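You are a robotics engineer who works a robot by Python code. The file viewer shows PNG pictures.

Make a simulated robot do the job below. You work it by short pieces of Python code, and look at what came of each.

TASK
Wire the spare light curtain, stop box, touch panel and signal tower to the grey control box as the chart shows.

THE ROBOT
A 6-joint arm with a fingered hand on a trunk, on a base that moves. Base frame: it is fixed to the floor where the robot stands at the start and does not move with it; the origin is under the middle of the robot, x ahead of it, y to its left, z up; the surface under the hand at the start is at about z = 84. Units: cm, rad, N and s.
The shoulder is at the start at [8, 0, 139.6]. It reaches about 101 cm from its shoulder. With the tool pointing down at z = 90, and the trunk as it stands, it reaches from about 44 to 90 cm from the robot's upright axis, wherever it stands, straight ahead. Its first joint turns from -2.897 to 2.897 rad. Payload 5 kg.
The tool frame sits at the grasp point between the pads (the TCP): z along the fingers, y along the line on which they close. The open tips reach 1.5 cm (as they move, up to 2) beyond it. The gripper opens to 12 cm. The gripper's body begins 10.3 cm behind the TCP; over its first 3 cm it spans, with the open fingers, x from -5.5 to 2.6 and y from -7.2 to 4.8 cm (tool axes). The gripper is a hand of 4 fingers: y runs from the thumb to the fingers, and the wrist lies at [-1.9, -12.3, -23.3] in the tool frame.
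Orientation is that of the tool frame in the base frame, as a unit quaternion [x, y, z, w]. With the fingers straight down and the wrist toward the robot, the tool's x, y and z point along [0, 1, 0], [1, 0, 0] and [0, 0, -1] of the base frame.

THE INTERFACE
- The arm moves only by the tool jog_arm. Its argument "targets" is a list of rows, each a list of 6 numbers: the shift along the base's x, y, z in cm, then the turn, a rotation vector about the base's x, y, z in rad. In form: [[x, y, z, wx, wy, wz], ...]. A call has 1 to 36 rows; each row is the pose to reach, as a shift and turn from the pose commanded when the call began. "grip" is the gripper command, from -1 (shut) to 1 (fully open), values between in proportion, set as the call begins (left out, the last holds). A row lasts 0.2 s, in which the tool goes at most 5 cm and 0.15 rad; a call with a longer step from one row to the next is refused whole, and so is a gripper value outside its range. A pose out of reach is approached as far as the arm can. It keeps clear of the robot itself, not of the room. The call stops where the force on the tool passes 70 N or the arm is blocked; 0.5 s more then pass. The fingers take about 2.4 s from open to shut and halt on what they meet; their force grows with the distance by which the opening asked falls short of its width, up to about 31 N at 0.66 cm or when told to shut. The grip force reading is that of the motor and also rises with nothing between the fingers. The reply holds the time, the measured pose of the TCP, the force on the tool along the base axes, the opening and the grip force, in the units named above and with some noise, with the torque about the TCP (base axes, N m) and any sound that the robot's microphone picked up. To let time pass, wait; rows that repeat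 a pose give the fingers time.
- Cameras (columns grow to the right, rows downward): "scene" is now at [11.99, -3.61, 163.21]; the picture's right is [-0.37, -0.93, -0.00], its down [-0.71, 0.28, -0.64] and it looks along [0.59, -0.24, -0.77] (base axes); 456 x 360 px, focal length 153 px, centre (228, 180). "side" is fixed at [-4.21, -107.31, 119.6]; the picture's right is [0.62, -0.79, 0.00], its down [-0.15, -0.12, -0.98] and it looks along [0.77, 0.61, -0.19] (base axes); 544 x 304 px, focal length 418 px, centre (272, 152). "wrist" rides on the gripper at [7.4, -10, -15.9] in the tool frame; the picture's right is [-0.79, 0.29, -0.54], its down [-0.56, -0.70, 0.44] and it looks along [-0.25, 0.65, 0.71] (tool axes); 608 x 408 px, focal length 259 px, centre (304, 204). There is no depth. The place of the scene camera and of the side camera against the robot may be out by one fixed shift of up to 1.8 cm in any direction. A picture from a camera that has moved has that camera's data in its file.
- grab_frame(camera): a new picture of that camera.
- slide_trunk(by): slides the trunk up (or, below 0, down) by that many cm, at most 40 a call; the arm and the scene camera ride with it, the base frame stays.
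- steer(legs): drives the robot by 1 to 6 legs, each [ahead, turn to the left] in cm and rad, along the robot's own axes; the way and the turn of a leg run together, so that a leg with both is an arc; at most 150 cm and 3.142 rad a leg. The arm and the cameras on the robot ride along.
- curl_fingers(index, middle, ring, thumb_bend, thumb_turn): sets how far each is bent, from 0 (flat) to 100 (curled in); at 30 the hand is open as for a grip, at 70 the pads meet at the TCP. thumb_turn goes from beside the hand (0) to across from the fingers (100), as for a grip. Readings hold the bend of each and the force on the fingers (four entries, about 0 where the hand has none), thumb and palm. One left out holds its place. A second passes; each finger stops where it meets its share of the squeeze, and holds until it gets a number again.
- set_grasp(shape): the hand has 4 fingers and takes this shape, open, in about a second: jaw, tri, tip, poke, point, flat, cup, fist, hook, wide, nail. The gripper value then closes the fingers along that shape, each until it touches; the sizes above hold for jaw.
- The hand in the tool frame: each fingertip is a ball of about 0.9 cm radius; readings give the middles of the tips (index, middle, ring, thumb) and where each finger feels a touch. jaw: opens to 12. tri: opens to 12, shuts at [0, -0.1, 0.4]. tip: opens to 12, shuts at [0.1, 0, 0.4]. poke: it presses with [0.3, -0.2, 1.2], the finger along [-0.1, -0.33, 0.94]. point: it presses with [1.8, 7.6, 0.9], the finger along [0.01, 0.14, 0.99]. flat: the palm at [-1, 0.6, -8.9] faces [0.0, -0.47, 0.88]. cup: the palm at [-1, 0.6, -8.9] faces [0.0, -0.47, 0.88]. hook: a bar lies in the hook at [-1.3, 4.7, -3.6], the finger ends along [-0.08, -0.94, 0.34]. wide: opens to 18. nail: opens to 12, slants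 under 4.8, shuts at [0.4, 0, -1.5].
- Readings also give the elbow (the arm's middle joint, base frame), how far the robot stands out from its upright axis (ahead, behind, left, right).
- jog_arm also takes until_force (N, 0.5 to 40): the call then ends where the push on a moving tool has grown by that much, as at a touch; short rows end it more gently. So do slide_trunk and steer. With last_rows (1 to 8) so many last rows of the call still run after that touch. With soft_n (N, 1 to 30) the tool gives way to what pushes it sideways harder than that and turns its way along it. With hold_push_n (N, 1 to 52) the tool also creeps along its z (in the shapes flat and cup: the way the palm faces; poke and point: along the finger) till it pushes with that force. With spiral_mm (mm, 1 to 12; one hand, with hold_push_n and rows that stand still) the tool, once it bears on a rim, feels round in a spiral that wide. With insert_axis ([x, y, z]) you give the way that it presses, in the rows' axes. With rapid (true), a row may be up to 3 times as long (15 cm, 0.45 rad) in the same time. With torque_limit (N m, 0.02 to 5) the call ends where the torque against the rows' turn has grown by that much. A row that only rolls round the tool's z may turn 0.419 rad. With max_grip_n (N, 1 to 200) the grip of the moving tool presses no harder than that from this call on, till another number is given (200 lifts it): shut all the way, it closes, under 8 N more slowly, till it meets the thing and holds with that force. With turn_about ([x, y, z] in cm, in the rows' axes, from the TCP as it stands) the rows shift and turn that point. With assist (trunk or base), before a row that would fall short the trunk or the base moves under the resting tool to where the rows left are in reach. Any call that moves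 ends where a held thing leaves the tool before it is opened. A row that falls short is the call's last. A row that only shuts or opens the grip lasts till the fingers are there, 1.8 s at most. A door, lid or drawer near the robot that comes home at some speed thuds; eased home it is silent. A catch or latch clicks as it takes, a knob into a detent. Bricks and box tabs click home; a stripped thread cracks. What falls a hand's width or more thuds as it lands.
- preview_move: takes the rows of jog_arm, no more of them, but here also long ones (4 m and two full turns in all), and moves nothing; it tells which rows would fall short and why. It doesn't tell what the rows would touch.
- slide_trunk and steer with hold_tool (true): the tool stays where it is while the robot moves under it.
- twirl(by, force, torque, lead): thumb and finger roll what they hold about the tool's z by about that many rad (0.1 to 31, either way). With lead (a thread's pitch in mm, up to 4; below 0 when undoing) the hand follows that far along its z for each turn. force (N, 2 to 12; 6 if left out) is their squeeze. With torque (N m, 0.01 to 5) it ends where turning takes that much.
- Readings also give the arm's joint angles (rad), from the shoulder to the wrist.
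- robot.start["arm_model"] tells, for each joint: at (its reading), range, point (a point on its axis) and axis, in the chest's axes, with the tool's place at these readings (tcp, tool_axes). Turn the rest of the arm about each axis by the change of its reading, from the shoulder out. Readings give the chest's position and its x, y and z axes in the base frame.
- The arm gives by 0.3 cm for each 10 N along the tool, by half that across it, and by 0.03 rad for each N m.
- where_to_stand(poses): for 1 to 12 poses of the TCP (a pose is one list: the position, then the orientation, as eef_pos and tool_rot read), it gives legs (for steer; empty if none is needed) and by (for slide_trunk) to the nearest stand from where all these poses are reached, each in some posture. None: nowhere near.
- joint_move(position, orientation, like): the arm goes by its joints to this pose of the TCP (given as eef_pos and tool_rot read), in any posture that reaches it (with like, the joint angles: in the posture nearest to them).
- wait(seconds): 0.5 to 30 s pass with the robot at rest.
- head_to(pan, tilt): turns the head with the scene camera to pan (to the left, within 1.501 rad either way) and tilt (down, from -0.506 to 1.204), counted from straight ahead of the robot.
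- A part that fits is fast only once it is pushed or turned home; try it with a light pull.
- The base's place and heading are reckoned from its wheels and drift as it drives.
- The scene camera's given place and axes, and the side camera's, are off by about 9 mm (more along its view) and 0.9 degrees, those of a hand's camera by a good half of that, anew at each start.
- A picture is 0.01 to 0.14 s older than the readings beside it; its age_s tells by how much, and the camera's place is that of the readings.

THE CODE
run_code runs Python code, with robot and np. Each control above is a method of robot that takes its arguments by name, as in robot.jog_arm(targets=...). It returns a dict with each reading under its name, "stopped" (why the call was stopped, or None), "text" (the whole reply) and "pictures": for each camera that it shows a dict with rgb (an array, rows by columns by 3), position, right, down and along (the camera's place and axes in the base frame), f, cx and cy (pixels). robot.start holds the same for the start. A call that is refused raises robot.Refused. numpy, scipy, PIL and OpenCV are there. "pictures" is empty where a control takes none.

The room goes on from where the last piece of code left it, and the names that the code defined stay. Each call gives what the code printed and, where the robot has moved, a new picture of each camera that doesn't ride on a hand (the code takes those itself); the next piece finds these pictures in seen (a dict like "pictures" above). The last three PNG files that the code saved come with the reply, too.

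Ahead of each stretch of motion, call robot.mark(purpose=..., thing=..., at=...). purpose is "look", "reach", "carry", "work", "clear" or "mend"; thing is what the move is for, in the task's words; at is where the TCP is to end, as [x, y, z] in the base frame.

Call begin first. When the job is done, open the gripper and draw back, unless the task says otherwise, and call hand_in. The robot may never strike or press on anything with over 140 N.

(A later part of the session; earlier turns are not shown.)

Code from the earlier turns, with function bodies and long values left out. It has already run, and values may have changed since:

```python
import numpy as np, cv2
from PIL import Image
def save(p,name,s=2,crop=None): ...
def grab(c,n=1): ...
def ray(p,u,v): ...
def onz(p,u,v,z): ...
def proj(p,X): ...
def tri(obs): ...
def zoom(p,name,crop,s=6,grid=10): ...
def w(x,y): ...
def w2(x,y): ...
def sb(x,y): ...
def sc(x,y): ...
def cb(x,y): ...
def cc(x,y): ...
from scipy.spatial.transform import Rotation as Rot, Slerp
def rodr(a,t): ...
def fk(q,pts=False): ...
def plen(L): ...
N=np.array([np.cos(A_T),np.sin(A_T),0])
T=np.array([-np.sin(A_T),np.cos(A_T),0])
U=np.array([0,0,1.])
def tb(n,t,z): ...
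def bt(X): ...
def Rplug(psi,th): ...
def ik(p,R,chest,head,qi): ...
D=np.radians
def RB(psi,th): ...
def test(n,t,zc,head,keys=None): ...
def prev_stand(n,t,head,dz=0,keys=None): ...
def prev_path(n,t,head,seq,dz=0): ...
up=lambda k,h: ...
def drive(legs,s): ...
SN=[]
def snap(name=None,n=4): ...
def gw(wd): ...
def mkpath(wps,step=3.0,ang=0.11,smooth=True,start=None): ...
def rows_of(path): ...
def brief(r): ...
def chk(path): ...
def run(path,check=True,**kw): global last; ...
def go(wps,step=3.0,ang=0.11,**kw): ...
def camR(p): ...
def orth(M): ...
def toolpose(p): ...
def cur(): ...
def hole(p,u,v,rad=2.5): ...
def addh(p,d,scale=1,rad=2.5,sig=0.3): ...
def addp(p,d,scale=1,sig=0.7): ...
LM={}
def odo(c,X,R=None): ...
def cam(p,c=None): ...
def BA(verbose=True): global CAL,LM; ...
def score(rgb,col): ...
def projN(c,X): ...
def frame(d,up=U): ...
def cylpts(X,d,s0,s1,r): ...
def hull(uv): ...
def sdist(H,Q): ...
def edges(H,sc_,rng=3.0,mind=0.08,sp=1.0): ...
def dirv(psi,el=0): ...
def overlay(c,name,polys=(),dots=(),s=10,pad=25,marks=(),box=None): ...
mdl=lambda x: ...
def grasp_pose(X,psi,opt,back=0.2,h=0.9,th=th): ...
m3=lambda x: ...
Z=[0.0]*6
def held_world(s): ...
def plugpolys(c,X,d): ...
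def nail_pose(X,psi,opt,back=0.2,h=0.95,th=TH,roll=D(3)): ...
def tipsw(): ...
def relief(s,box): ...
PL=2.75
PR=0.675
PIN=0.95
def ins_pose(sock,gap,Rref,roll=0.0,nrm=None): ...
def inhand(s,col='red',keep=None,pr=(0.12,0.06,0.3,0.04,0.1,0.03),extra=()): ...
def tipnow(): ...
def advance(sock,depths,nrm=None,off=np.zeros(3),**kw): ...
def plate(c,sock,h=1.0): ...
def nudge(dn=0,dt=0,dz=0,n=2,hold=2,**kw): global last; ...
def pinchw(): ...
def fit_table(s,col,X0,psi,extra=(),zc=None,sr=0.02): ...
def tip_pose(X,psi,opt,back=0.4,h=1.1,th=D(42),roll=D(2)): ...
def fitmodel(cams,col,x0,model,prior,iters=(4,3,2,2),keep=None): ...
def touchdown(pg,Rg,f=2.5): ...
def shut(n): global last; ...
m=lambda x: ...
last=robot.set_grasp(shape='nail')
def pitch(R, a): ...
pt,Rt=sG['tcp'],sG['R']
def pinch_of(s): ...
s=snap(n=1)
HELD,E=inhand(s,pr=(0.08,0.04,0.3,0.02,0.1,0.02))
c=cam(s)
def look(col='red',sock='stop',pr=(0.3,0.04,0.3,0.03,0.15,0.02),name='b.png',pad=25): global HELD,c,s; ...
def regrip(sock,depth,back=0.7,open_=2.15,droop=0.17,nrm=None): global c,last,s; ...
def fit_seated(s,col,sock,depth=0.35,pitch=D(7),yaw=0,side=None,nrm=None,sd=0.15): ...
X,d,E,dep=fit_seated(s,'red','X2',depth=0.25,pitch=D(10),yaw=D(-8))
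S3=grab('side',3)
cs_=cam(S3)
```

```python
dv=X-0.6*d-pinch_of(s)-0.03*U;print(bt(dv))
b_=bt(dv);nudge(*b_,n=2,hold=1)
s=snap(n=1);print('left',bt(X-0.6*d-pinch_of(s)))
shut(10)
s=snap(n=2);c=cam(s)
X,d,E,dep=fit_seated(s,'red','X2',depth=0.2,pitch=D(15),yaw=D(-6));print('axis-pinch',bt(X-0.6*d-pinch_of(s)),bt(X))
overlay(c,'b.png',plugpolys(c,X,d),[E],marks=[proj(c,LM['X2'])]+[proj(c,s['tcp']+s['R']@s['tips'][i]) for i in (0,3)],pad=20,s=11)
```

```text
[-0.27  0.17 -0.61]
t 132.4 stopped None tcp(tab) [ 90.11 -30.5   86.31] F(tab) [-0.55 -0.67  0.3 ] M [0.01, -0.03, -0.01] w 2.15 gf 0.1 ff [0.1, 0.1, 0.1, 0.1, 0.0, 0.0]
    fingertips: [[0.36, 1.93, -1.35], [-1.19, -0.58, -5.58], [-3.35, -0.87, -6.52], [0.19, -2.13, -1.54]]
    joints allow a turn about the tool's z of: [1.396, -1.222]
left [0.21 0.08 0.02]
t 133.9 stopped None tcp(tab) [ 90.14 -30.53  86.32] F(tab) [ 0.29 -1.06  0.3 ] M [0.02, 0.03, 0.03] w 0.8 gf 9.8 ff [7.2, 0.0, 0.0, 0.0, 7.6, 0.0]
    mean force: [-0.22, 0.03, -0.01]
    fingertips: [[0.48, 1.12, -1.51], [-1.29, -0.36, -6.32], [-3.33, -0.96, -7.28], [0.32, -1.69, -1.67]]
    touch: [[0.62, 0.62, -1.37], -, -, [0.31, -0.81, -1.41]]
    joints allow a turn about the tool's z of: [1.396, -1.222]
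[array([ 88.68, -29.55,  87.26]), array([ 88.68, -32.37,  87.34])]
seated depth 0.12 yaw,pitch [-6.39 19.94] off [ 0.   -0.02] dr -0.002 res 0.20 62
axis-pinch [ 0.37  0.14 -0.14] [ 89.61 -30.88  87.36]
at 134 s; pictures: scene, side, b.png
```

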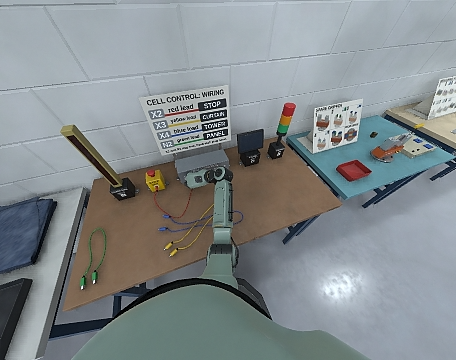

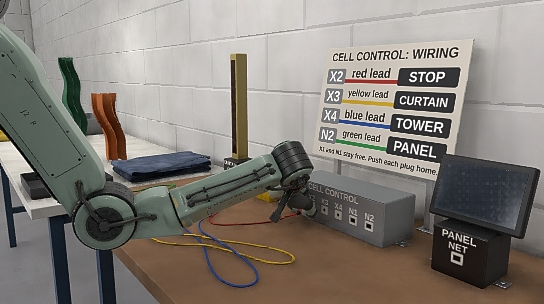

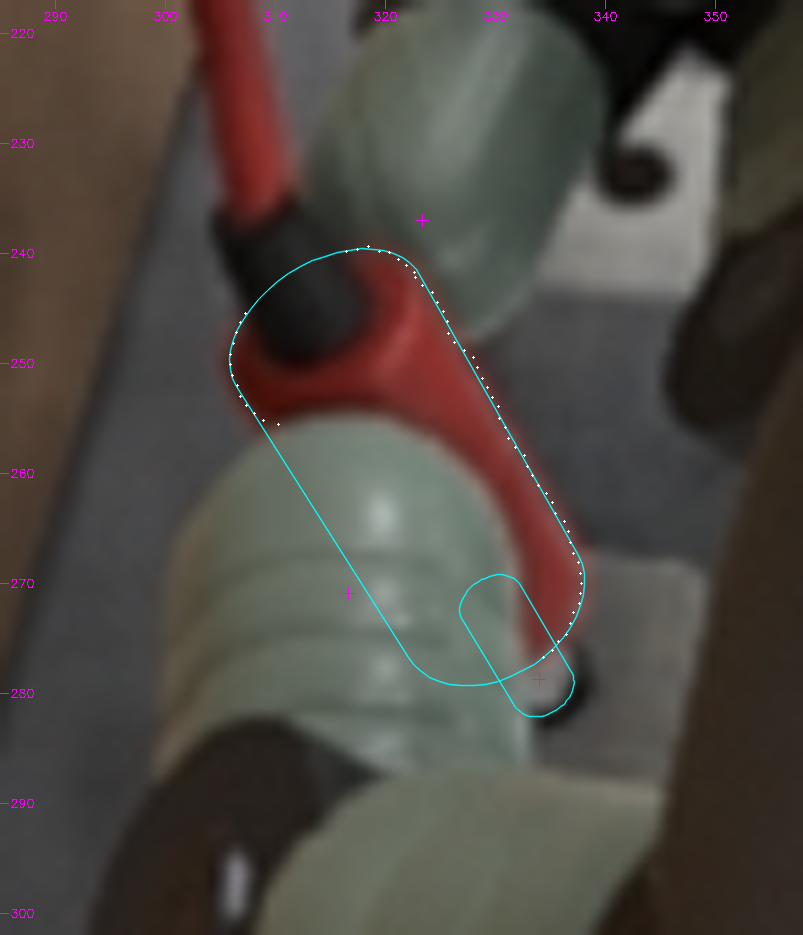

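```python
HELD={'c':s['R'].T@(X-s['tcp']),'d':s['R'].T@d}
rows=[[*map(float,tb(*v)),0,0,0] for v in [(0.13,-0.02,0.15),(0.24,-0.05,0.38),(0.32,-0.08,0.62),(0.38,-0.1,0.85),(0.42,-0.12,1.02),(0.42,-0.12,1.02),(0.42,-0.12,1.02)]]
last=robot.jog_arm(targets=rows);brief(last);print(bt(np.array(last['mean force'])))
s=snap(n=2);c=cam(s)
X,d,E,dep=fit_seated(s,'red','X2',depth=0.4,pitch=D(1),yaw=D(-1));print('axis-pinch',bt(X-0.6*d-pinch_of(s)),bt(X))
overlay(c,'b.png',plugpolys(c,X,d),[E],marks=[proj(c,LM['X2'])]+[proj(c,s['tcp']+s['R']@s['tips'][i]) for i in (0,3)],pad=20,s=11)
```

```text
t 135.6 stopped None tcp(tab) [ 90.5  -30.62  87.36] F(tab) [-5.68 -1.22 -1.4 ] M [0.01, -0.02, -0.03] w 0.8 gf 10.4 ff [9.2, 0.1, 0.1, 0.0, 10.3, 0.0]
    mean force: [-4.81, 1.05, -2.42]
    fingertips: [[0.5, 1.08, -1.51], [-1.2, -0.33, -6.89], [-3.32, -0.53, -7.85], [0.54, -1.53, -1.7]]
    touch: [[0.43, 0.47, -1.33], -, -, [0.3, -0.88, -1.09]]
    joints allow a turn about the tool's z of: [1.396, -1.222]
[-4.92 -0.24 -2.42]
seated depth 0.39 yaw,pitch [-5.75  3.25] off [0.01 0.02] dr -0.001 res 0.21 46
axis-pinch [ 0.15 -0.03 -0.17] [ 89.75 -30.91  88.01]
at 136 s; pictures: scene, side, b.png
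```

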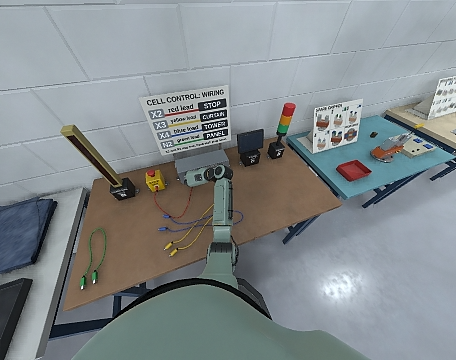

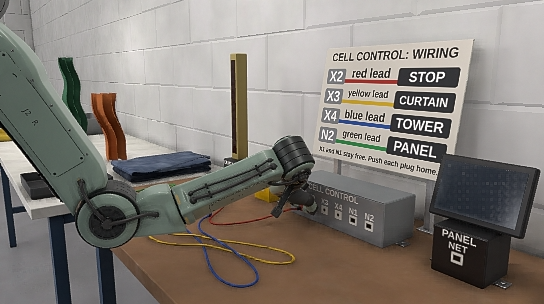

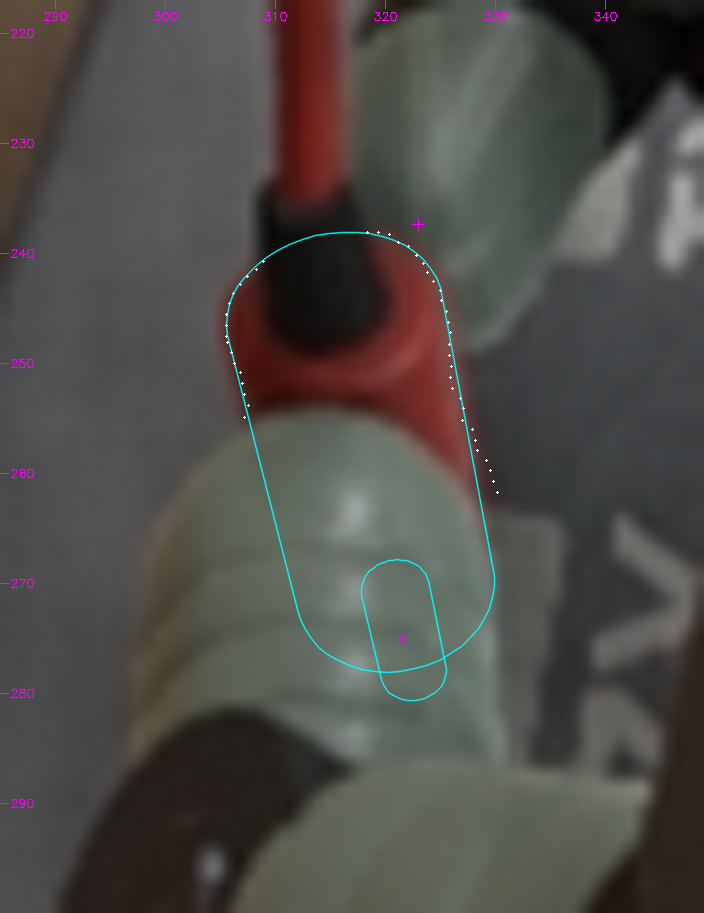

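```python
nudge(dt=-0.2,n=1,hold=2,grip=-1,max_grip_n=26)
nudge(dn=1.05,dt=-0.05,n=7,hold=2,until_force=16)
print(tipsw())
s=snap(n=2);c=cam(s);Xh=LM['X2']-PL/2*N
overlay(c,'b.png',plugpolys(c,Xh,N)+[plate(c,LM['X2'])],pad=20,s=11)
```

```text
t 136.4 stopped None tcp(tab) [ 90.54 -30.66  87.21] F(tab) [-5.86 -0.55 -3.5 ] M [0.03, -0.04, -0.01] w 0.67 gf 26.1 ff [24.5, 0.1, 0.0, 0.0, 24.9, 0.0]
    mean force: [-4.76, 0.59, -2.15]
    fingertips: [[0.53, 1.24, -1.36], [-1.2, -0.33, -6.89], [-3.32, -0.53, -7.85], [0.37, -1.57, -1.63]]
    touch: [[0.18, 0.54, -1.03], -, -, [0.11, -0.82, -0.81]]
    joints allow a turn about the tool's z of: [1.396, -1.222]
    meanF(tab) [-4.75 -0.67 -2.15]
t 138.4 stopped None tcp(tab) [ 91.15 -30.82  87.29] F(tab) [-12.87   0.88  -1.6 ] M [0.01, -0.1, 0.02] w 0.78 gf 26.5 ff [25.1, 0.0, 0.0, 0.0, 24.4, 0.0]
    mean force: [-12.07, 3.31, -2.26]
    fingertips: [[0.51, 1.11, -1.5], [-1.2, -0.33, -6.89], [-3.32, -0.53, -7.85], [0.43, -1.58, -1.71]]
    touch: [[0.31, 0.51, -1.04], -, -, [0.2, -0.81, -1.09]]
    joints allow a turn about the tool's z of: [1.396, -1.222]
    heard: snap
    meanF(tab) [-12.52   0.05  -2.26]
[array([ 89.72, -29.81,  87.98]), array([ 89.63, -32.51,  88.03])]
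at 138 s; pictures: scene, side, b.png
```

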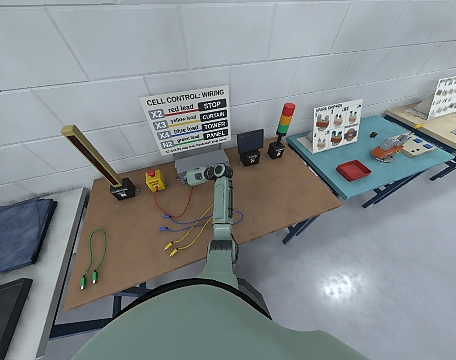

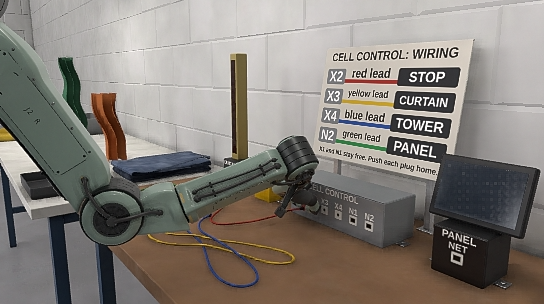

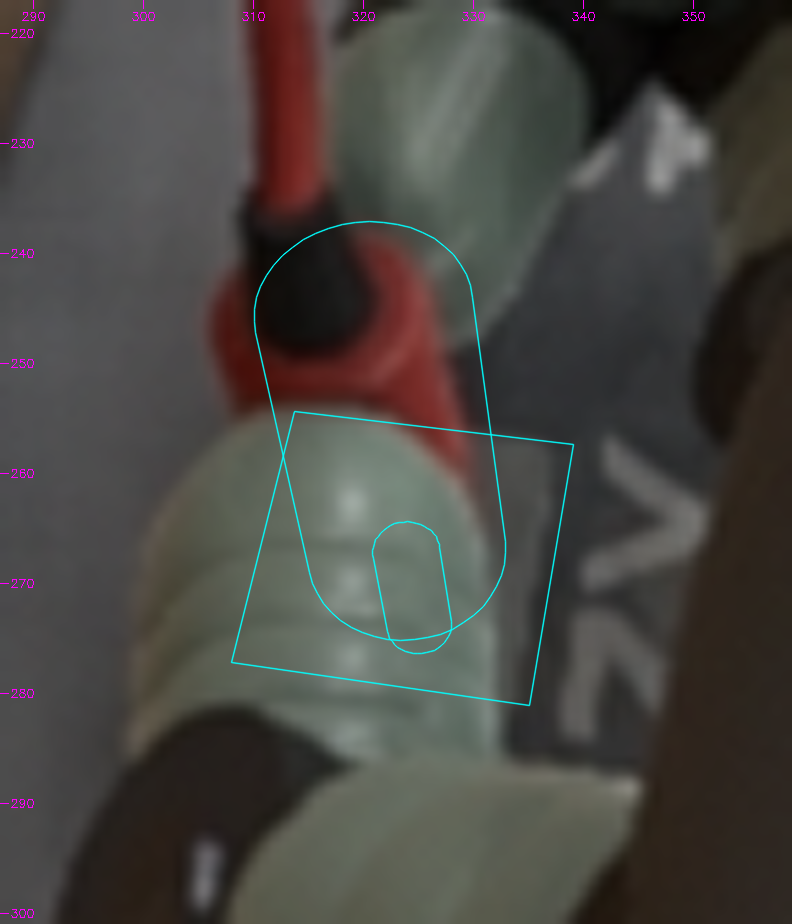

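```python
def pulltest(target=3.0,k=17.0,**kw):
    F=bt(np.array(last.get('mean force',last['force'])));n0=bt(np.array(last['eef_pos']))[0]
    nudge(dn=-(target-F[0])/k,dt=float(np.clip(F[1]/40,-.1,.1)),dz=float(np.clip(F[2]/40,-.1,.1)),n=4,hold=3,**kw)
    F=bt(np.array(last['mean force']));print('pull %.1f N, tcp moved %.2f'%(F[0],bt(np.array(last['eef_pos']))[0]-n0));return F[0]
f=pulltest()
if f<1.8: f=pulltest()
```

```text
t 139.9 stopped None tcp(tab) [ 90.97 -30.81  87.24] F(tab) [ 5.58 -1.5  -0.5 ] M [0.05, 0.08, 0.0] w 0.59 gf 25.8 ff [20.1, 0.0, 0.1, 0.1, 20.8, 0.0]
    mean force: [4.27, -1.8, -0.6]
    fingertips: [[0.51, 1.11, -1.5], [-1.2, -0.33, -6.89], [-3.32, -0.53, -7.85], [0.3, -1.51, -1.53]]
    touch: [[0.29, 0.53, -1.26], -, -, [0.27, -0.82, -1.28]]
    joints allow a turn about the tool's z of: [1.396, -1.222]
    meanF(tab) [ 4.59 -0.63 -0.6 ]
pull 4.6 N, tcp moved -0.18
at 140 s; pictures: scene, side
```

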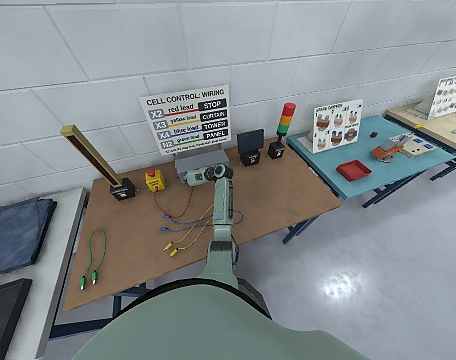

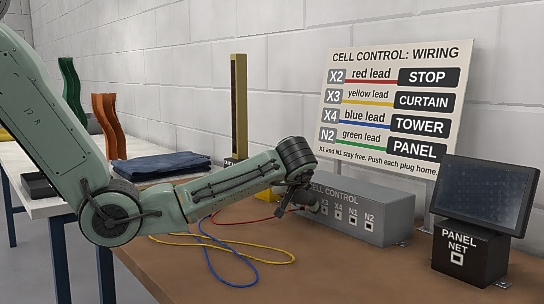

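```python
def release(thing,to,open_=2.3):
    global last
    robot.mark(purpose="clear",thing=thing,at=list(map(float,to)))
    F=bt(np.array(last.get('mean force',[0,0,0])));v=[*map(float,tb(max(0,F[0])/20,0,0)),0,0,0]
    last=robot.jog_arm(targets=[v]*5,grip=gw(open_));brief(last)
p,R=cur()
release("red lead's second plug",p+tb(-3,0,5))
print(last['gripper_width'])
TA=D(25)
Xa=tb(74.8,-12,84.78);psi=D(55)
pg,Rg=nail_pose(Xa.copy(),psi,'A',back=0.4,h=1.1,th=TA)
robot.mark(purpose="reach",thing="blue lead's first plug",at=pg.tolist())
sl=Slerp([0,1],Rot.from_matrix([R,Rg]))
wps=[(p+tb(-1.2,0,2.5),R),(tb(83,-26,95),sl(0.3).as_matrix()),(tb(76,-17,95),sl(0.8).as_matrix()),(pg+6*U-1*dirv(psi),Rg)]
go(wps,step=2.5,ang=0.115)
print(last['joint angles'])
s=snap('a.png',n=3)
```

```text
t 141.4 stopped None tcp(tab) [ 91.   -30.84  87.17] F(tab) [-0.04 -0.63  0.1 ] M [-0.01, -0.04, -0.01] w 2.45 gf 0.1 ff [0.1, 0.0, 0.2, 0.0, 0.0, 0.0]
    mean force: [-0.26, -0.41, 0.42]
    fingertips: [[0.5, 2.13, -1.46], [-1.2, -0.46, -5.68], [-3.26, -0.81, -6.63], [0.23, -2.2, -1.61]]
    joints allow a turn about the tool's z of: [1.396, -1.222]
2.45
t 146.6 stopped None tcp(tab) [ 74.64 -13.05  89.57] F(tab) [0.31 0.39 0.4 ] M [0.03, -0.01, 0.0] w 2.41 gf 0.1 ff [0.1, 0.0, 0.1, 0.0, 0.1, 0.0]
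    fingertips: [[0.39, 2.06, -1.39], [-1.15, -0.33, -5.61], [-3.29, -0.78, -6.49], [0.23, -2.21, -1.64]]
    joints allow a turn about the tool's z of: [0.873, -2.269]
[-0.173, -0.017, 0.0, 2.231, -0.056, -1.405, 0.682]
at 147 s; pictures: scene, side, a.png
```

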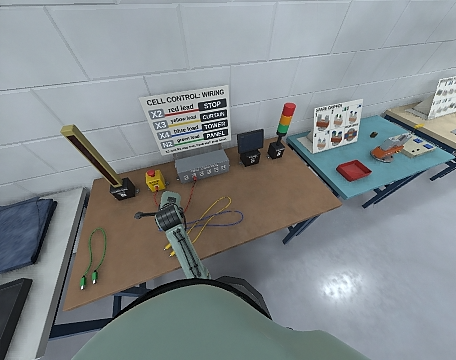

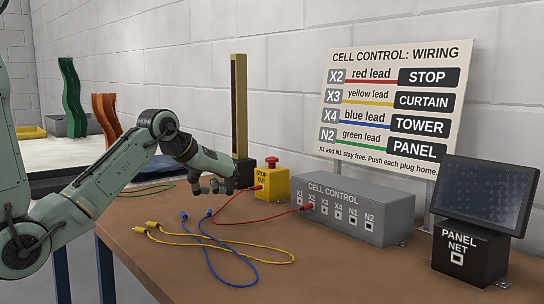

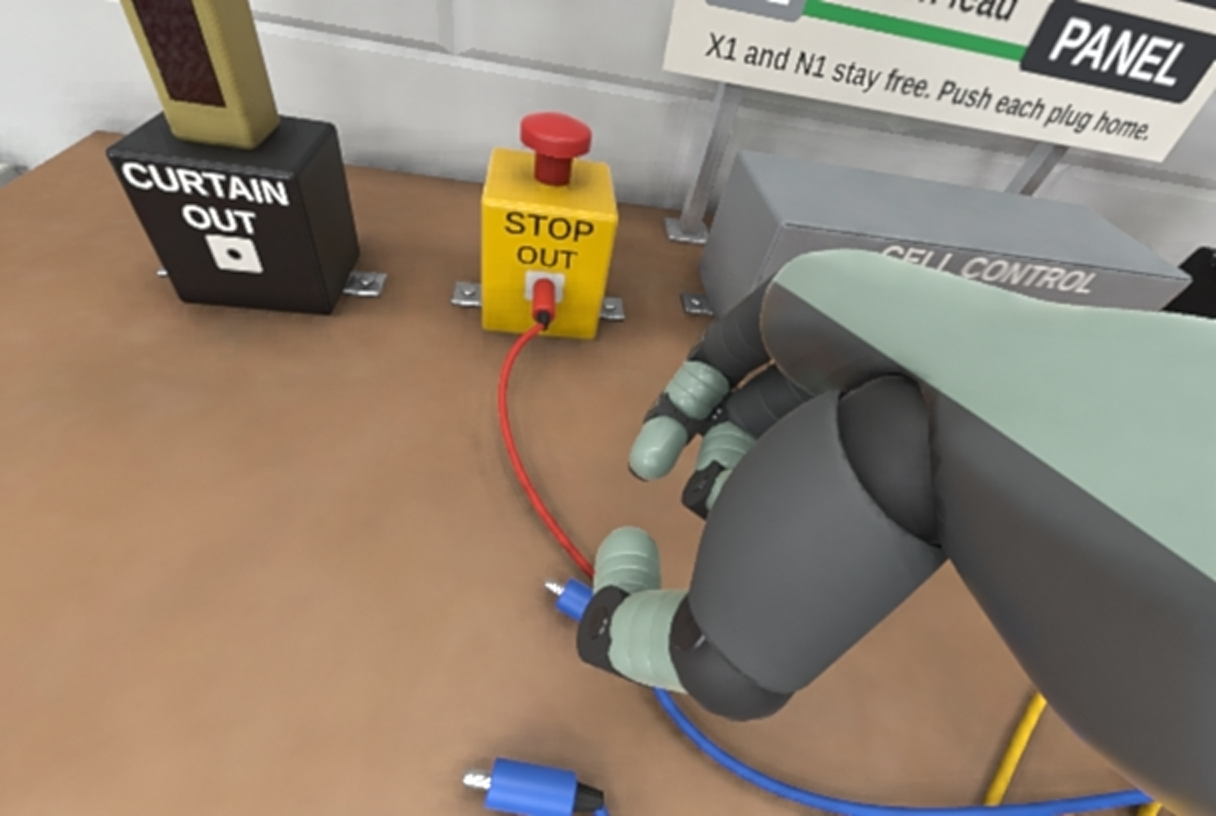

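```python
addh(s,{'curt':(234,254)},2,rad=4);print(proj(cam(s),LM['curt']))
S3=grab('side',6);cs_=cam(S3);c=cam(s)
m=lambda x:cylpts(x[:3],dirv(x[3]),-PL/2,PL/2,PR+x[4])
X0=onz(cs_,209.7,212.5,84.78);print(bt(X0),proj(c,X0))
x,Es,e=fitmodel([c,cs_],'blue',np.r_[onz(c,293,305,84.78),D(45),0],m,lambda y:np.array([(y[2]-84.78)/0.03,y[4]/0.02]),iters=(6,4,3,2),keep=lambda E,i:(E[:,0]<293) if i==0 else np.ones(len(E),bool));print(bt(x[:3]),np.degrees(x[3]),e,[len(E) for E in Es])
xa=x
overlay(c,'a.png',plugpolys(c,x[:3],dirv(x[3])),[Es[0]],pad=30)
overlay(cs_,'b.png',plugpolys(cs_,x[:3],dirv(x[3])),[Es[1]],box=(172,195,250,240),s=16)
for uv in [(505,380),(510,440),(535,500),(570,550),(592,575)]: print('red',bt(onz(c,uv[0]/2,uv[1]/2,84.3)))
xbB,_,_=fit_table(s,'blue',(265,393),D(64))
```

```text
44 curt 117.14 127.13 d 0.1 0.1
[118.38 127.02]
[ 73.52 -12.33  84.78] [295.95 301.75]
[ 73.28 -12.33  84.75] 43.82164918400651 0.2290571858168906 [41, 24]
red [87.18 -7.8  84.3 ]
red [82.6  -8.37 84.3 ]
red [78.88 -9.81 84.3 ]
red [ 76.23 -11.5   84.3 ]
red [ 75.02 -12.48  84.3 ]
blue [ 67.22 -10.    84.78] psi 64.5 dr 0.004 res 0.23 115
at 147 s; pictures: a.png, b.png
```

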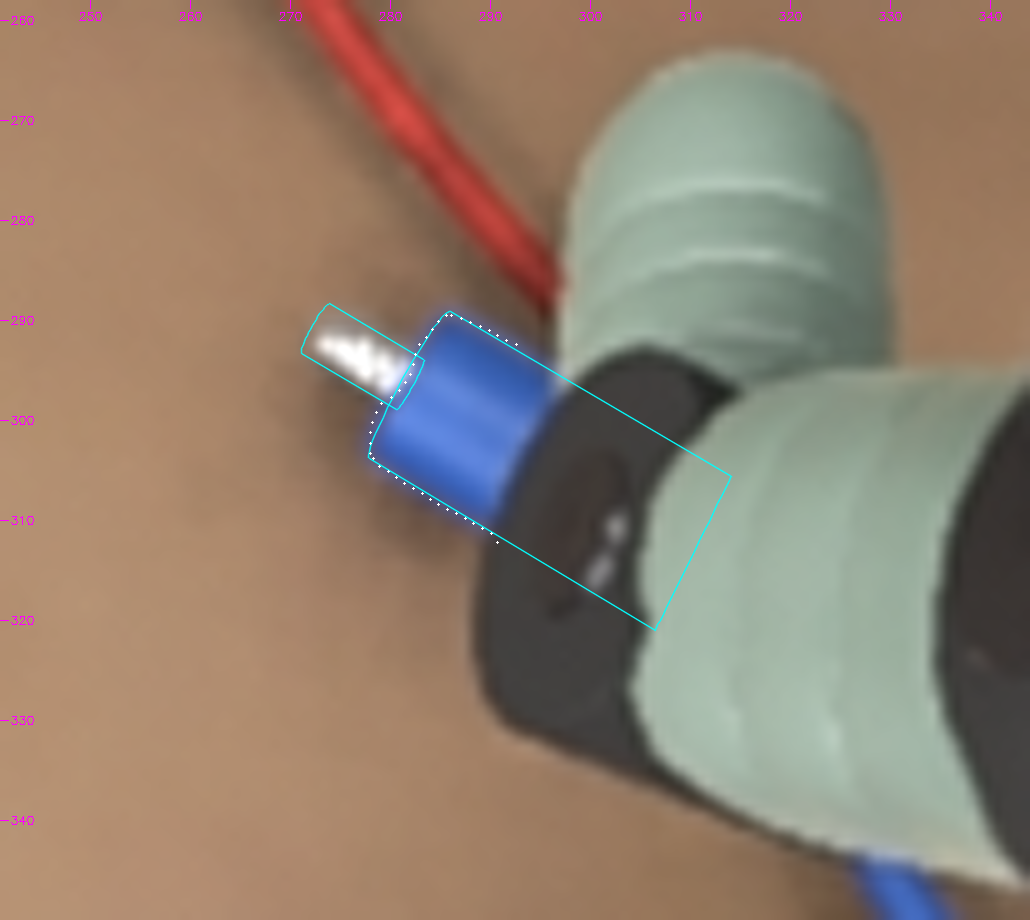

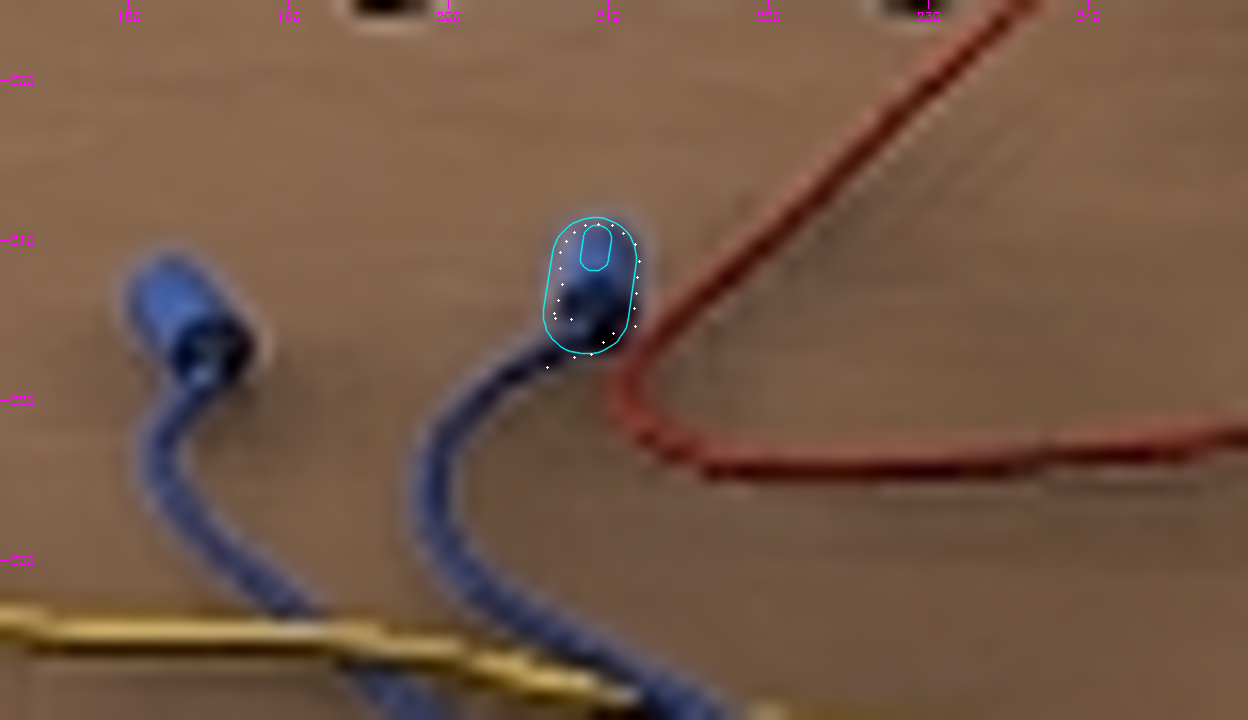

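```python
Xa=tb(73.35,-12.33,84.78);psi=D(43.8);dd,ll,_=frame(dirv(psi))
for uv in [(820,195),(740,265),(680,312),(645,345),(625,385),(645,430),(710,468),(820,472)]:
    q=onz(cs_,172+uv[0]/16,195+uv[1]/16,84.32);print('side',bt(q),'along %.2f right %.2f'%((q-Xa)@dd,-(q-Xa)@ll))
for uv in [(320,0),(400,110),(480,220),(550,290)]:
    q=onz(c,241+uv[0]/10,258+uv[1]/10,84.32);print('wrist',bt(q),'along %.2f right %.2f'%((q-Xa)@dd,-(q-Xa)@ll))
```

```text
side [79.23 -9.4  84.32] along 5.54 right 3.52
side [ 76.32 -11.8   84.32] along 1.99 right 2.27
side [ 74.39 -13.26  84.32] along -0.26 right 1.37
side [ 73.17 -14.32  84.32] along -1.80 right 0.88
side [ 72.02 -15.77  84.32] along -3.63 right 0.64
side [ 71.3  -17.73  84.32] along -5.69 right 1.03
side [ 71.29 -19.76  84.32] along -7.43 right 2.07
side [ 72.53 -20.9   84.32] along -7.76 right 3.72
wrist [ 77.98 -10.36  84.32] along 4.08 right 2.95
wrist [ 76.82 -11.13  84.32] along 2.82 right 2.36
wrist [ 75.73 -11.86  84.32] along 1.63 right 1.79
wrist [ 75.06 -12.48  84.32] along 0.76 right 1.54
at 147 s; pictures: none, as the robot has not moved
```

```python
pg,Rg=nail_pose(Xa.copy(),psi,'A',back=0.4,h=1.1,th=TA,roll=D(2.5))
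p1=pg+3.2*dd+0.6*ll
go([(p1+1.7*U,Rg)],step=1.6)
s=snap(n=2);c=cam(s)
xa,Ha,Ea=fit_table(s,'blue',Xa,psi)
overlay(c,'a.png',[Ha],[Ea],marks=[proj(c,tb(*a)) for a in tipsw()],pad=40)
print(tipsw(),bt(s['tcp']-p1))
```

```text
t 148.0 stopped None tcp(tab) [74.47 -9.59 85.33] F(tab) [ 0.37 -0.21 -0.2 ] M [0.02, -0.01, 0.0] w 2.41 gf 0.1 ff [0.0, 0.0, 0.1, 0.0, 0.1, 0.1]
    fingertips: [[0.39, 2.06, -1.39], [-1.15, -0.33, -5.61], [-3.29, -0.78, -6.49], [0.23, -2.21, -1.64]]
    joints allow a turn about the tool's z of: [0.873, -2.793]
blue [ 73.23 -12.61  84.78] psi 43.6 dr 0.057 res 0.27 53
[array([ 76.19, -10.93,  86.98]), array([72.39, -8.95, 86.93])] [-0.04 -0.27  1.8 ]
at 148 s; pictures: scene, side, a.png
```

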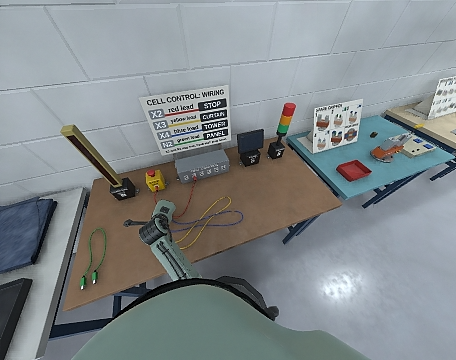

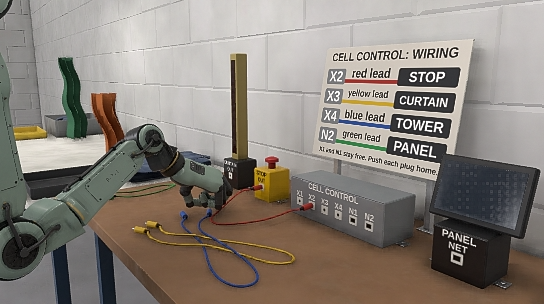

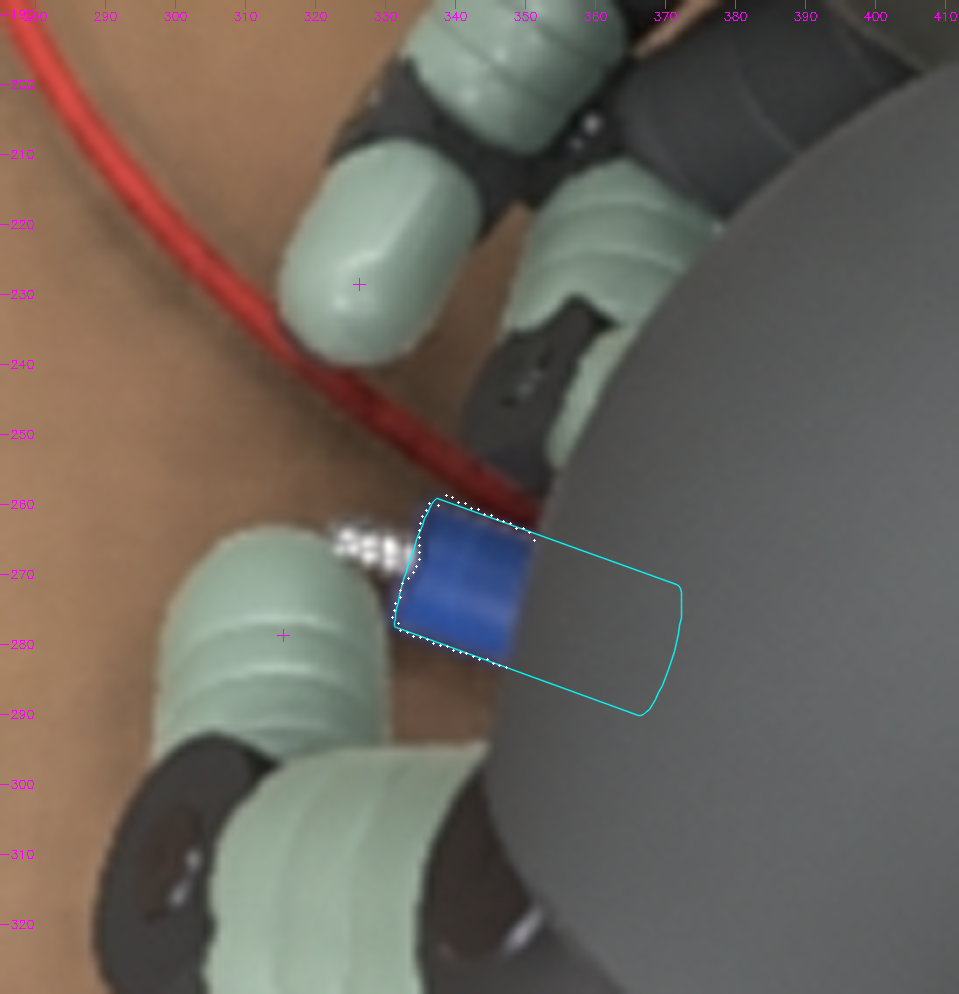

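```python
BA()
xa,Ha,Ea=fit_table(s,'blue',Xa,psi,sr=0.005)
xa0,_,_=fit_table(SN[-2],'blue',Xa,psi,sr=0.005)
Xa=tb(73.27,-12.45,84.78)
def ppose(al,lat,th_,h=1.1): return nail_pose(Xa+al*dd+lat*ll,psi,'A',back=0,h=h,th=th_,roll=D(2.5))
p1,R1=ppose(2.9,0.8,D(19))
touchdown(p1,R1,f=2.5)
```

```text
cost 16.672084963294267
HE [0.29 0.01 0.49] [-0.3   0.25  0.05] sd [0.07 0.08 0.07] [0.15 0.09 0.12]
side [1.   0.06 0.29] [ 0.14 -0.41  0.01] odo [ 0.42 -0.11] 0.07106620880951775
  curt [91.58  7.19 88.14] sd [0.06 0.05 0.05]
  stop [91.66 -9.79 88.12] sd [0.06 0.05 0.05]
    X1 [ 91.73 -26.6   88.12] sd [0.07 0.04 0.05]
    X2 [ 91.74 -31.1   88.12] sd [0.07 0.04 0.05]
    X3 [ 91.75 -35.61  88.12] sd [0.07 0.04 0.05]
    X4 [ 91.76 -40.11  88.12] sd [0.07 0.05 0.05]
    N1 [ 91.77 -44.61  88.13] sd [0.07 0.05 0.05]
    N2 [ 91.78 -49.11  88.13] sd [0.08 0.06 0.05]
 panel [ 91.84 -68.86  88.12] sd [0.11 0.08 0.06]
  redA [77.67 -3.15 84.8 ] sd [0.07 0.09 0.07]
  redB [73.68 -2.25 84.83] sd [0.07 0.09 0.07]
 blueA [ 71.15 -10.79  84.78] sd [0.06 0.07 0.07]
 blueB [ 67.33 -10.03  84.8 ] sd [0.07 0.09 0.07]
  yelA [ 58.48 -11.83  84.8 ] sd [0.08 0.11 0.08]
  yelB [ 54.91 -13.68  84.8 ] sd [0.07 0.12 0.08]
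  chBL [104.82 -16.81  97.55] sd [0.28 0.15 0.21]
tips [[-0.1, -0.9], [1.5, 1.0], [0.2, 1.0], [2.3, 1.2], [0.4, 0.7], [-0.6, -1.9]]
blue [ 73.22 -12.62  84.78] psi 44.4 dr 0.007 res 0.38 51
blue [ 73.26 -12.32  84.78] psi 41.2 dr 0.003 res 0.22 48
t 150.1 stopped stopped in row 8: the force on the tool changed by as much as was asked; the commanded pose now lies on the row's line, as far along as the tool got tcp(tab) [74.33 -9.29 83.59] F(tab) [ 0.44 -1.23  0.1 ] M [0.02, 0.0, -0.01] w 2.41 gf 0.1 ff [0.0, 0.1, 0.0, 0.0, 0.4, 0.0]
    fingertips: [[0.39, 2.06, -1.39], [-1.15, -0.33, -5.61], [-3.29, -0.78, -6.49], [0.31, -2.16, -1.72]]
    touch: [-, -, -, [-0.29, -2.48, -0.76]]
    joints allow a turn about the tool's z of: [0.873, -2.618]
    stopped in row 8: the force on the tool changed by as much as was asked; the commanded pose now lies on the row's line, as far along as the tool got
err [-0.05  0.14  0.03] [array([ 75.98, -10.49,  85.17]), array([72.27, -8.46, 85.31])]
at 150 s; pictures: scene, side
```

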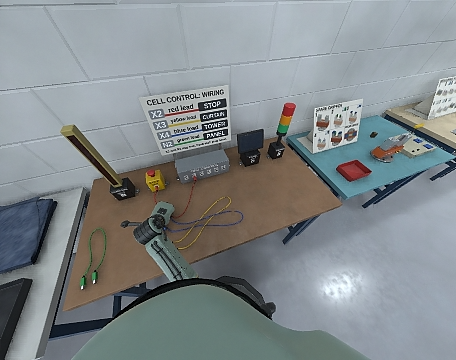

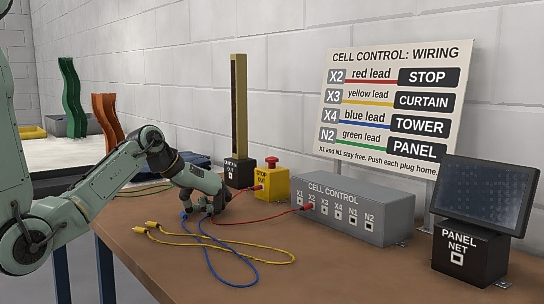

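```python
path=[ppose(2.4,0.55,D(19),1.13),ppose(1.9,0.2,D(20),1.13),ppose(1.3,0.0,D(21),1.13),ppose(0.7,0,D(22.5),1.13),ppose(0.1,0,D(24),1.13),ppose(-0.3,0,D(25),1.13),ppose(-0.4,0,D(25),1.13)]
run(path,until_force=5)
s=snap('b.png',n=3);c=cam(s);print(tipsw())
xa,Ha,Ea=fit_table(s,'blue',Xa,psi,sr=0.01)
overlay(c,'a.png',[Ha],[Ea],marks=[proj(c,tb(*a)) for a in tipsw()],pad=35)
S3=grab('side',4);zoom(S3,'c.png',(172,180,250,235),14)
```

```text
t 152.0 stopped None tcp(tab) [ 73.54 -12.6   83.56] F(tab) [0.22 1.1  3.3 ] M [0.03, 0.04, -0.01] w 2.38 gf 0.0 ff [0.0, 0.1, 0.0, 0.1, 2.1, 0.1]
    fingertips: [[0.37, 2.13, -1.41], [-1.15, -0.33, -5.61], [-3.29, -0.78, -6.49], [0.3, -2.08, -1.72]]
    touch: [-, -, -, [-0.29, -2.46, -0.67]]
    joints allow a turn about the tool's z of: [1.047, -2.618]
[array([ 75.24, -13.93,  85.32]), array([ 71.54, -11.91,  85.38])]
blue [ 73.37 -12.43  84.78] psi 45.6 dr 0.013 res 0.35 112
at 152 s; pictures: scene, side, b.png, a.png, c.png
```

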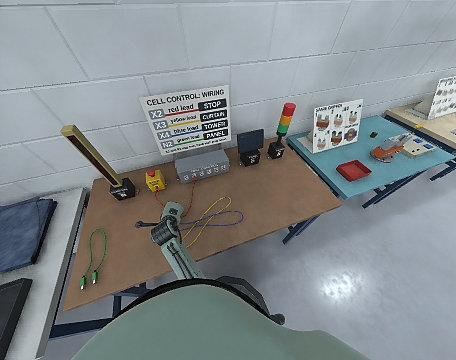

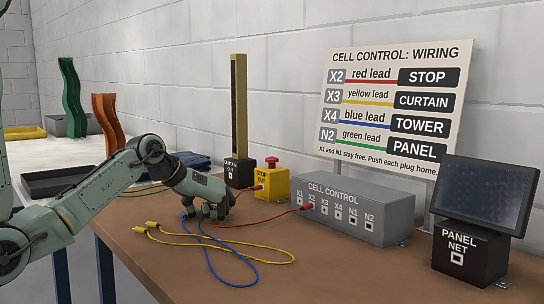

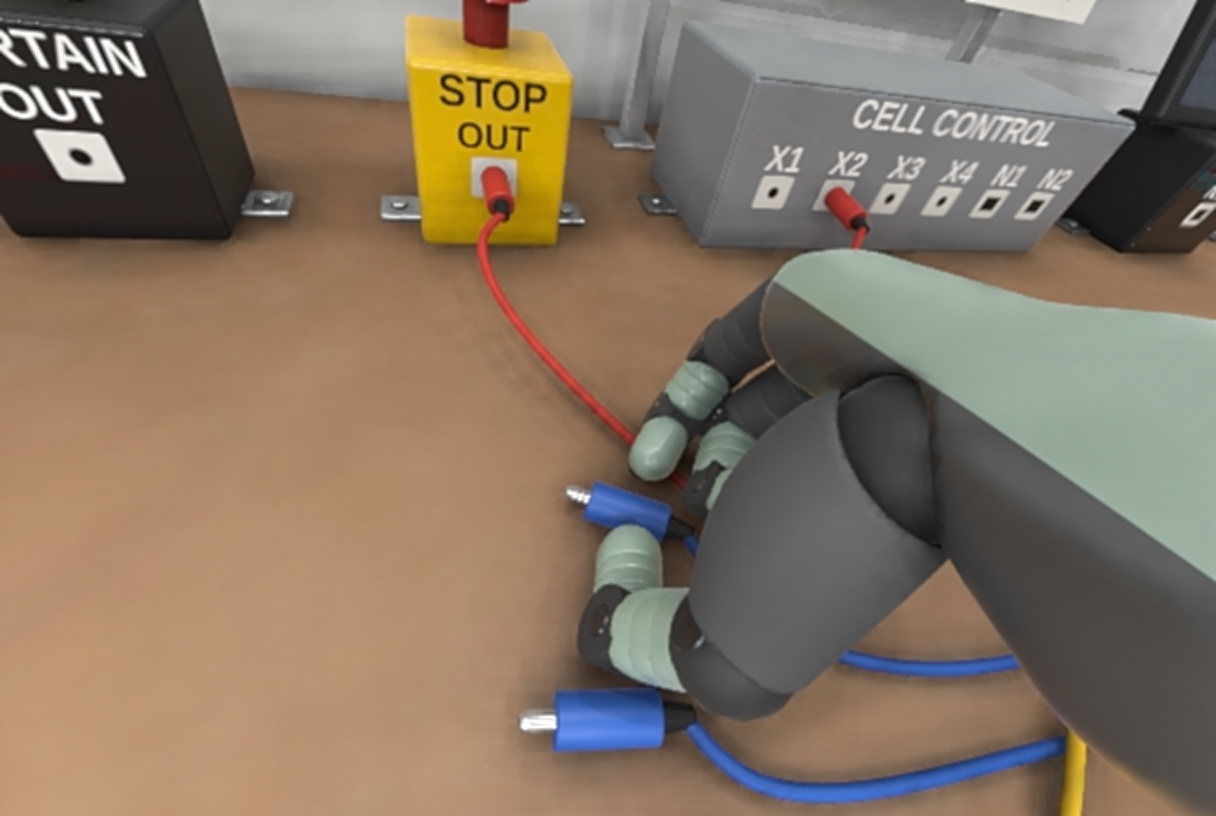

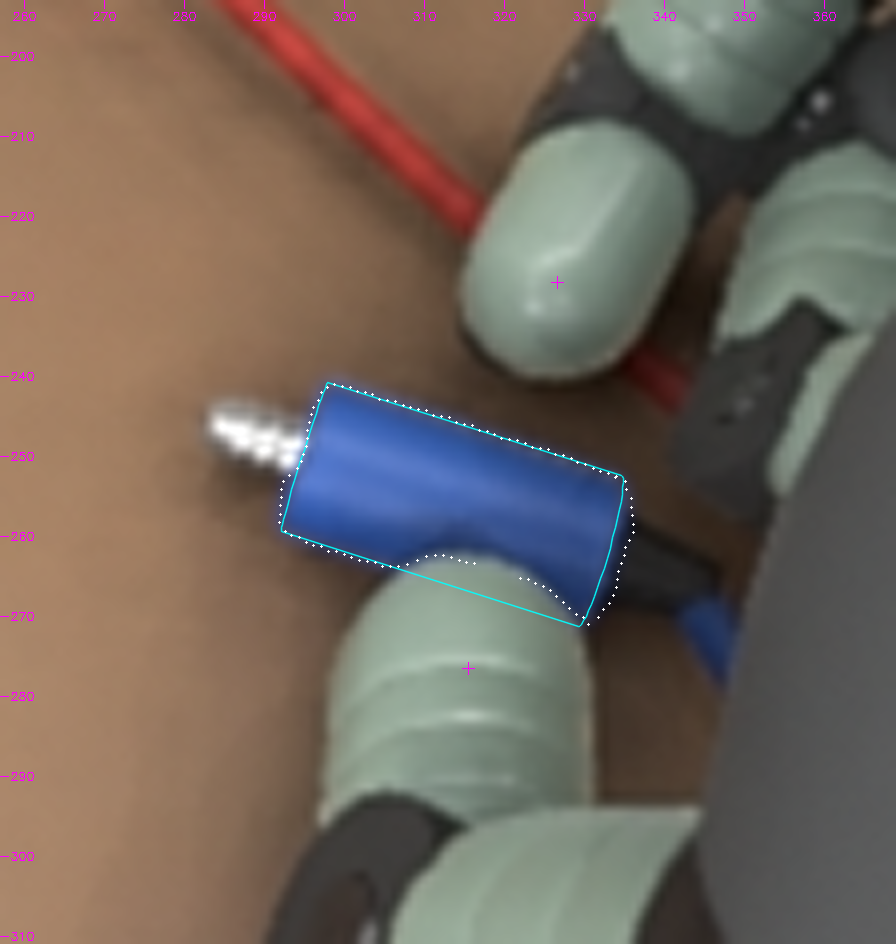

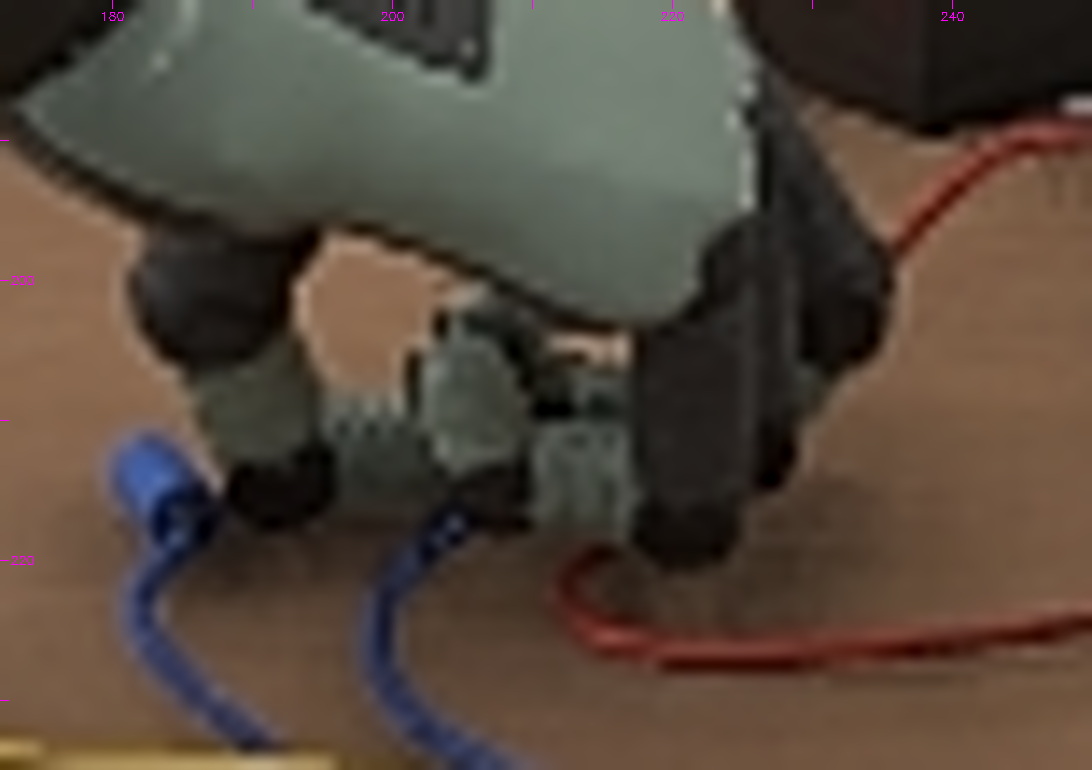

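```python
addh(s,{'curt':(81,157),'X1':(773,192),'X3':(890,198),'X4':(941,201)},2,rad=5);addh(s,{'N1':(991,204),'N2':(1035,206)},2,rad=6)
BA()
shut(6)
sG=snap(n=1);pt,Rt=sG['tcp'],sG['R']
pm=pinch_of(sG);Xa=xa[:3];dd=dirv(xa[3]);Xh=pm+((Xa-pm)@dd)*dd;Xh[2]=84.78
HELD={'c':Rt.T@(Xh-pt),'d':Rt.T@dd};print('h',bt(Xh-pm))
HELD,E=inhand(sG,'blue',pr=(0.3,0.1,0.05,0.1,0.02,0.02));X,d=held_world(sG);im1=overlay(cam(sG),None,plugpolys(cam(sG),X,d),[E],box=(270,205,360,295),s=7)
robot.mark(purpose="carry",thing="blue lead's first plug to TOWER",at=tb(90,-88.5,87).tolist())
run([(pt+h*U,Rt) for h in (0.7,1.6,2.8,4.0)],check=False)
s=snap(n=1);c=cam(s);HELD,E=inhand(s,'blue',pr=(0.2,0.06,0.2,0.1,0.1,0.02));X,d=held_world(s);print(bt(X-pinch_of(s)),bt(d))
im2=overlay(c,None,plugpolys(c,X,d),[E],box=(270,205,360,295),s=7)
Image.fromarray(np.hstack([im1,im2])).save('a.png')
```

```text
46 curt 40.40 78.56 d -0.1 0.1
46 X1 386.55 96.45 d 0.0 0.4
46 X3 444.88 99.46 d -0.1 0.5
46 X4 470.82 100.81 d 0.3 0.3
46 N1 494.86 102.03 d -0.6 0.0
46 N2 517.28 103.16 d -0.2 0.2
cost 17.628368402533038
HE [0.28 0.07 0.46] [-0.18  0.28  0.11] sd [0.06 0.05 0.07] [0.1  0.08 0.1 ]
side [1.03 0.12 0.3 ] [ 0.16 -0.38 -0.01] odo [ 0.47 -0.1 ] 0.07546387666720407
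  curt [91.58  7.17 88.15] sd [0.06 0.04 0.04]
  stop [91.64 -9.8  88.13] sd [0.06 0.05 0.05]
    X1 [ 91.72 -26.61  88.13] sd [0.05 0.04 0.05]
    X2 [ 91.72 -31.11  88.13] sd [0.05 0.04 0.05]
    X3 [ 91.72 -35.61  88.13] sd [0.05 0.04 0.05]
    X4 [ 91.72 -40.11  88.13] sd [0.06 0.04 0.05]
    N1 [ 91.73 -44.61  88.14] sd [0.06 0.05 0.05]
    N2 [ 91.73 -49.11  88.14] sd [0.07 0.05 0.05]
 panel [ 91.77 -68.85  88.13] sd [0.1  0.08 0.05]
  redA [77.68 -3.14 84.81] sd [0.07 0.08 0.07]
  redB [73.69 -2.24 84.84] sd [0.06 0.08 0.07]
 blueA [ 71.16 -10.76  84.8 ] sd [0.06 0.06 0.07]
 blueB [ 67.33 -10.01  84.81] sd [0.07 0.09 0.07]
  yelA [ 58.49 -11.81  84.81] sd [0.08 0.11 0.08]
  yelB [ 54.92 -13.65  84.82] sd [0.07 0.11 0.08]
  chBL [104.79 -16.83  97.54] sd [0.28 0.15 0.2 ]
tips [[-0.3, -0.8], [1.4, 1.1], [0.1, 1.1], [2.2, 1.3], [0.5, 0.6], [-0.5, -1.9]]
t 153.5 stopped None tcp(tab) [ 73.56 -12.61  83.55] F(tab) [0.8  0.11 2.8 ] M [0.02, 0.0, 0.01] w 0.62 gf 6.4 ff [5.8, 0.0, 0.1, 0.0, 6.7, 0.0]
    mean force: [0.41, 0.3, 2.34]
    fingertips: [[0.56, 1.14, -1.39], [-1.05, -0.45, -6.19], [-3.23, -0.81, -7.07], [0.33, -1.58, -1.65]]
    touch: [[0.34, 0.42, -1.33], -, -, [0.04, -1.08, -1.33]]
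    joints allow a turn about the tool's z of: [1.047, -2.618]
[array([ 74.51, -13.28,  85.33]), array([ 72.01, -12.14,  85.34])]
h [ 0.15  0.26 -0.55]
inhand d(ax,left,up) [ 0.02 -0.01  0.01] yaw,pitch [ 1.41 -0.1 ] dr 0.009 res 0.40 91
t 154.7 stopped None tcp(tab) [ 73.67 -12.6   87.56] F(tab) [ 0.36  0.2  -0.7 ] M [0.0, -0.01, 0.02] w 0.52 gf 3.2 ff [3.7, 0.1, 0.0, 0.0, 3.6, 0.0]
    fingertips: [[0.57, 1.14, -1.42], [-1.14, -0.3, -6.37], [-3.27, -0.6, -7.31], [0.28, -1.57, -1.61]]
    touch: [[0.39, 0.36, -1.18], -, -, [0.18, -0.89, -1.36]]
    joints allow a turn about the tool's z of: [0.873, -2.618]
inhand d(ax,left,up) [ 0.04  0.01 -0.04] yaw,pitch [ 1.3 -0.6] dr -0.002 res 0.20 92
[ 0.18  0.33 -0.57] [ 0.45  0.89 -0.01]
at 155 s; pictures: scene, side, a.png
```

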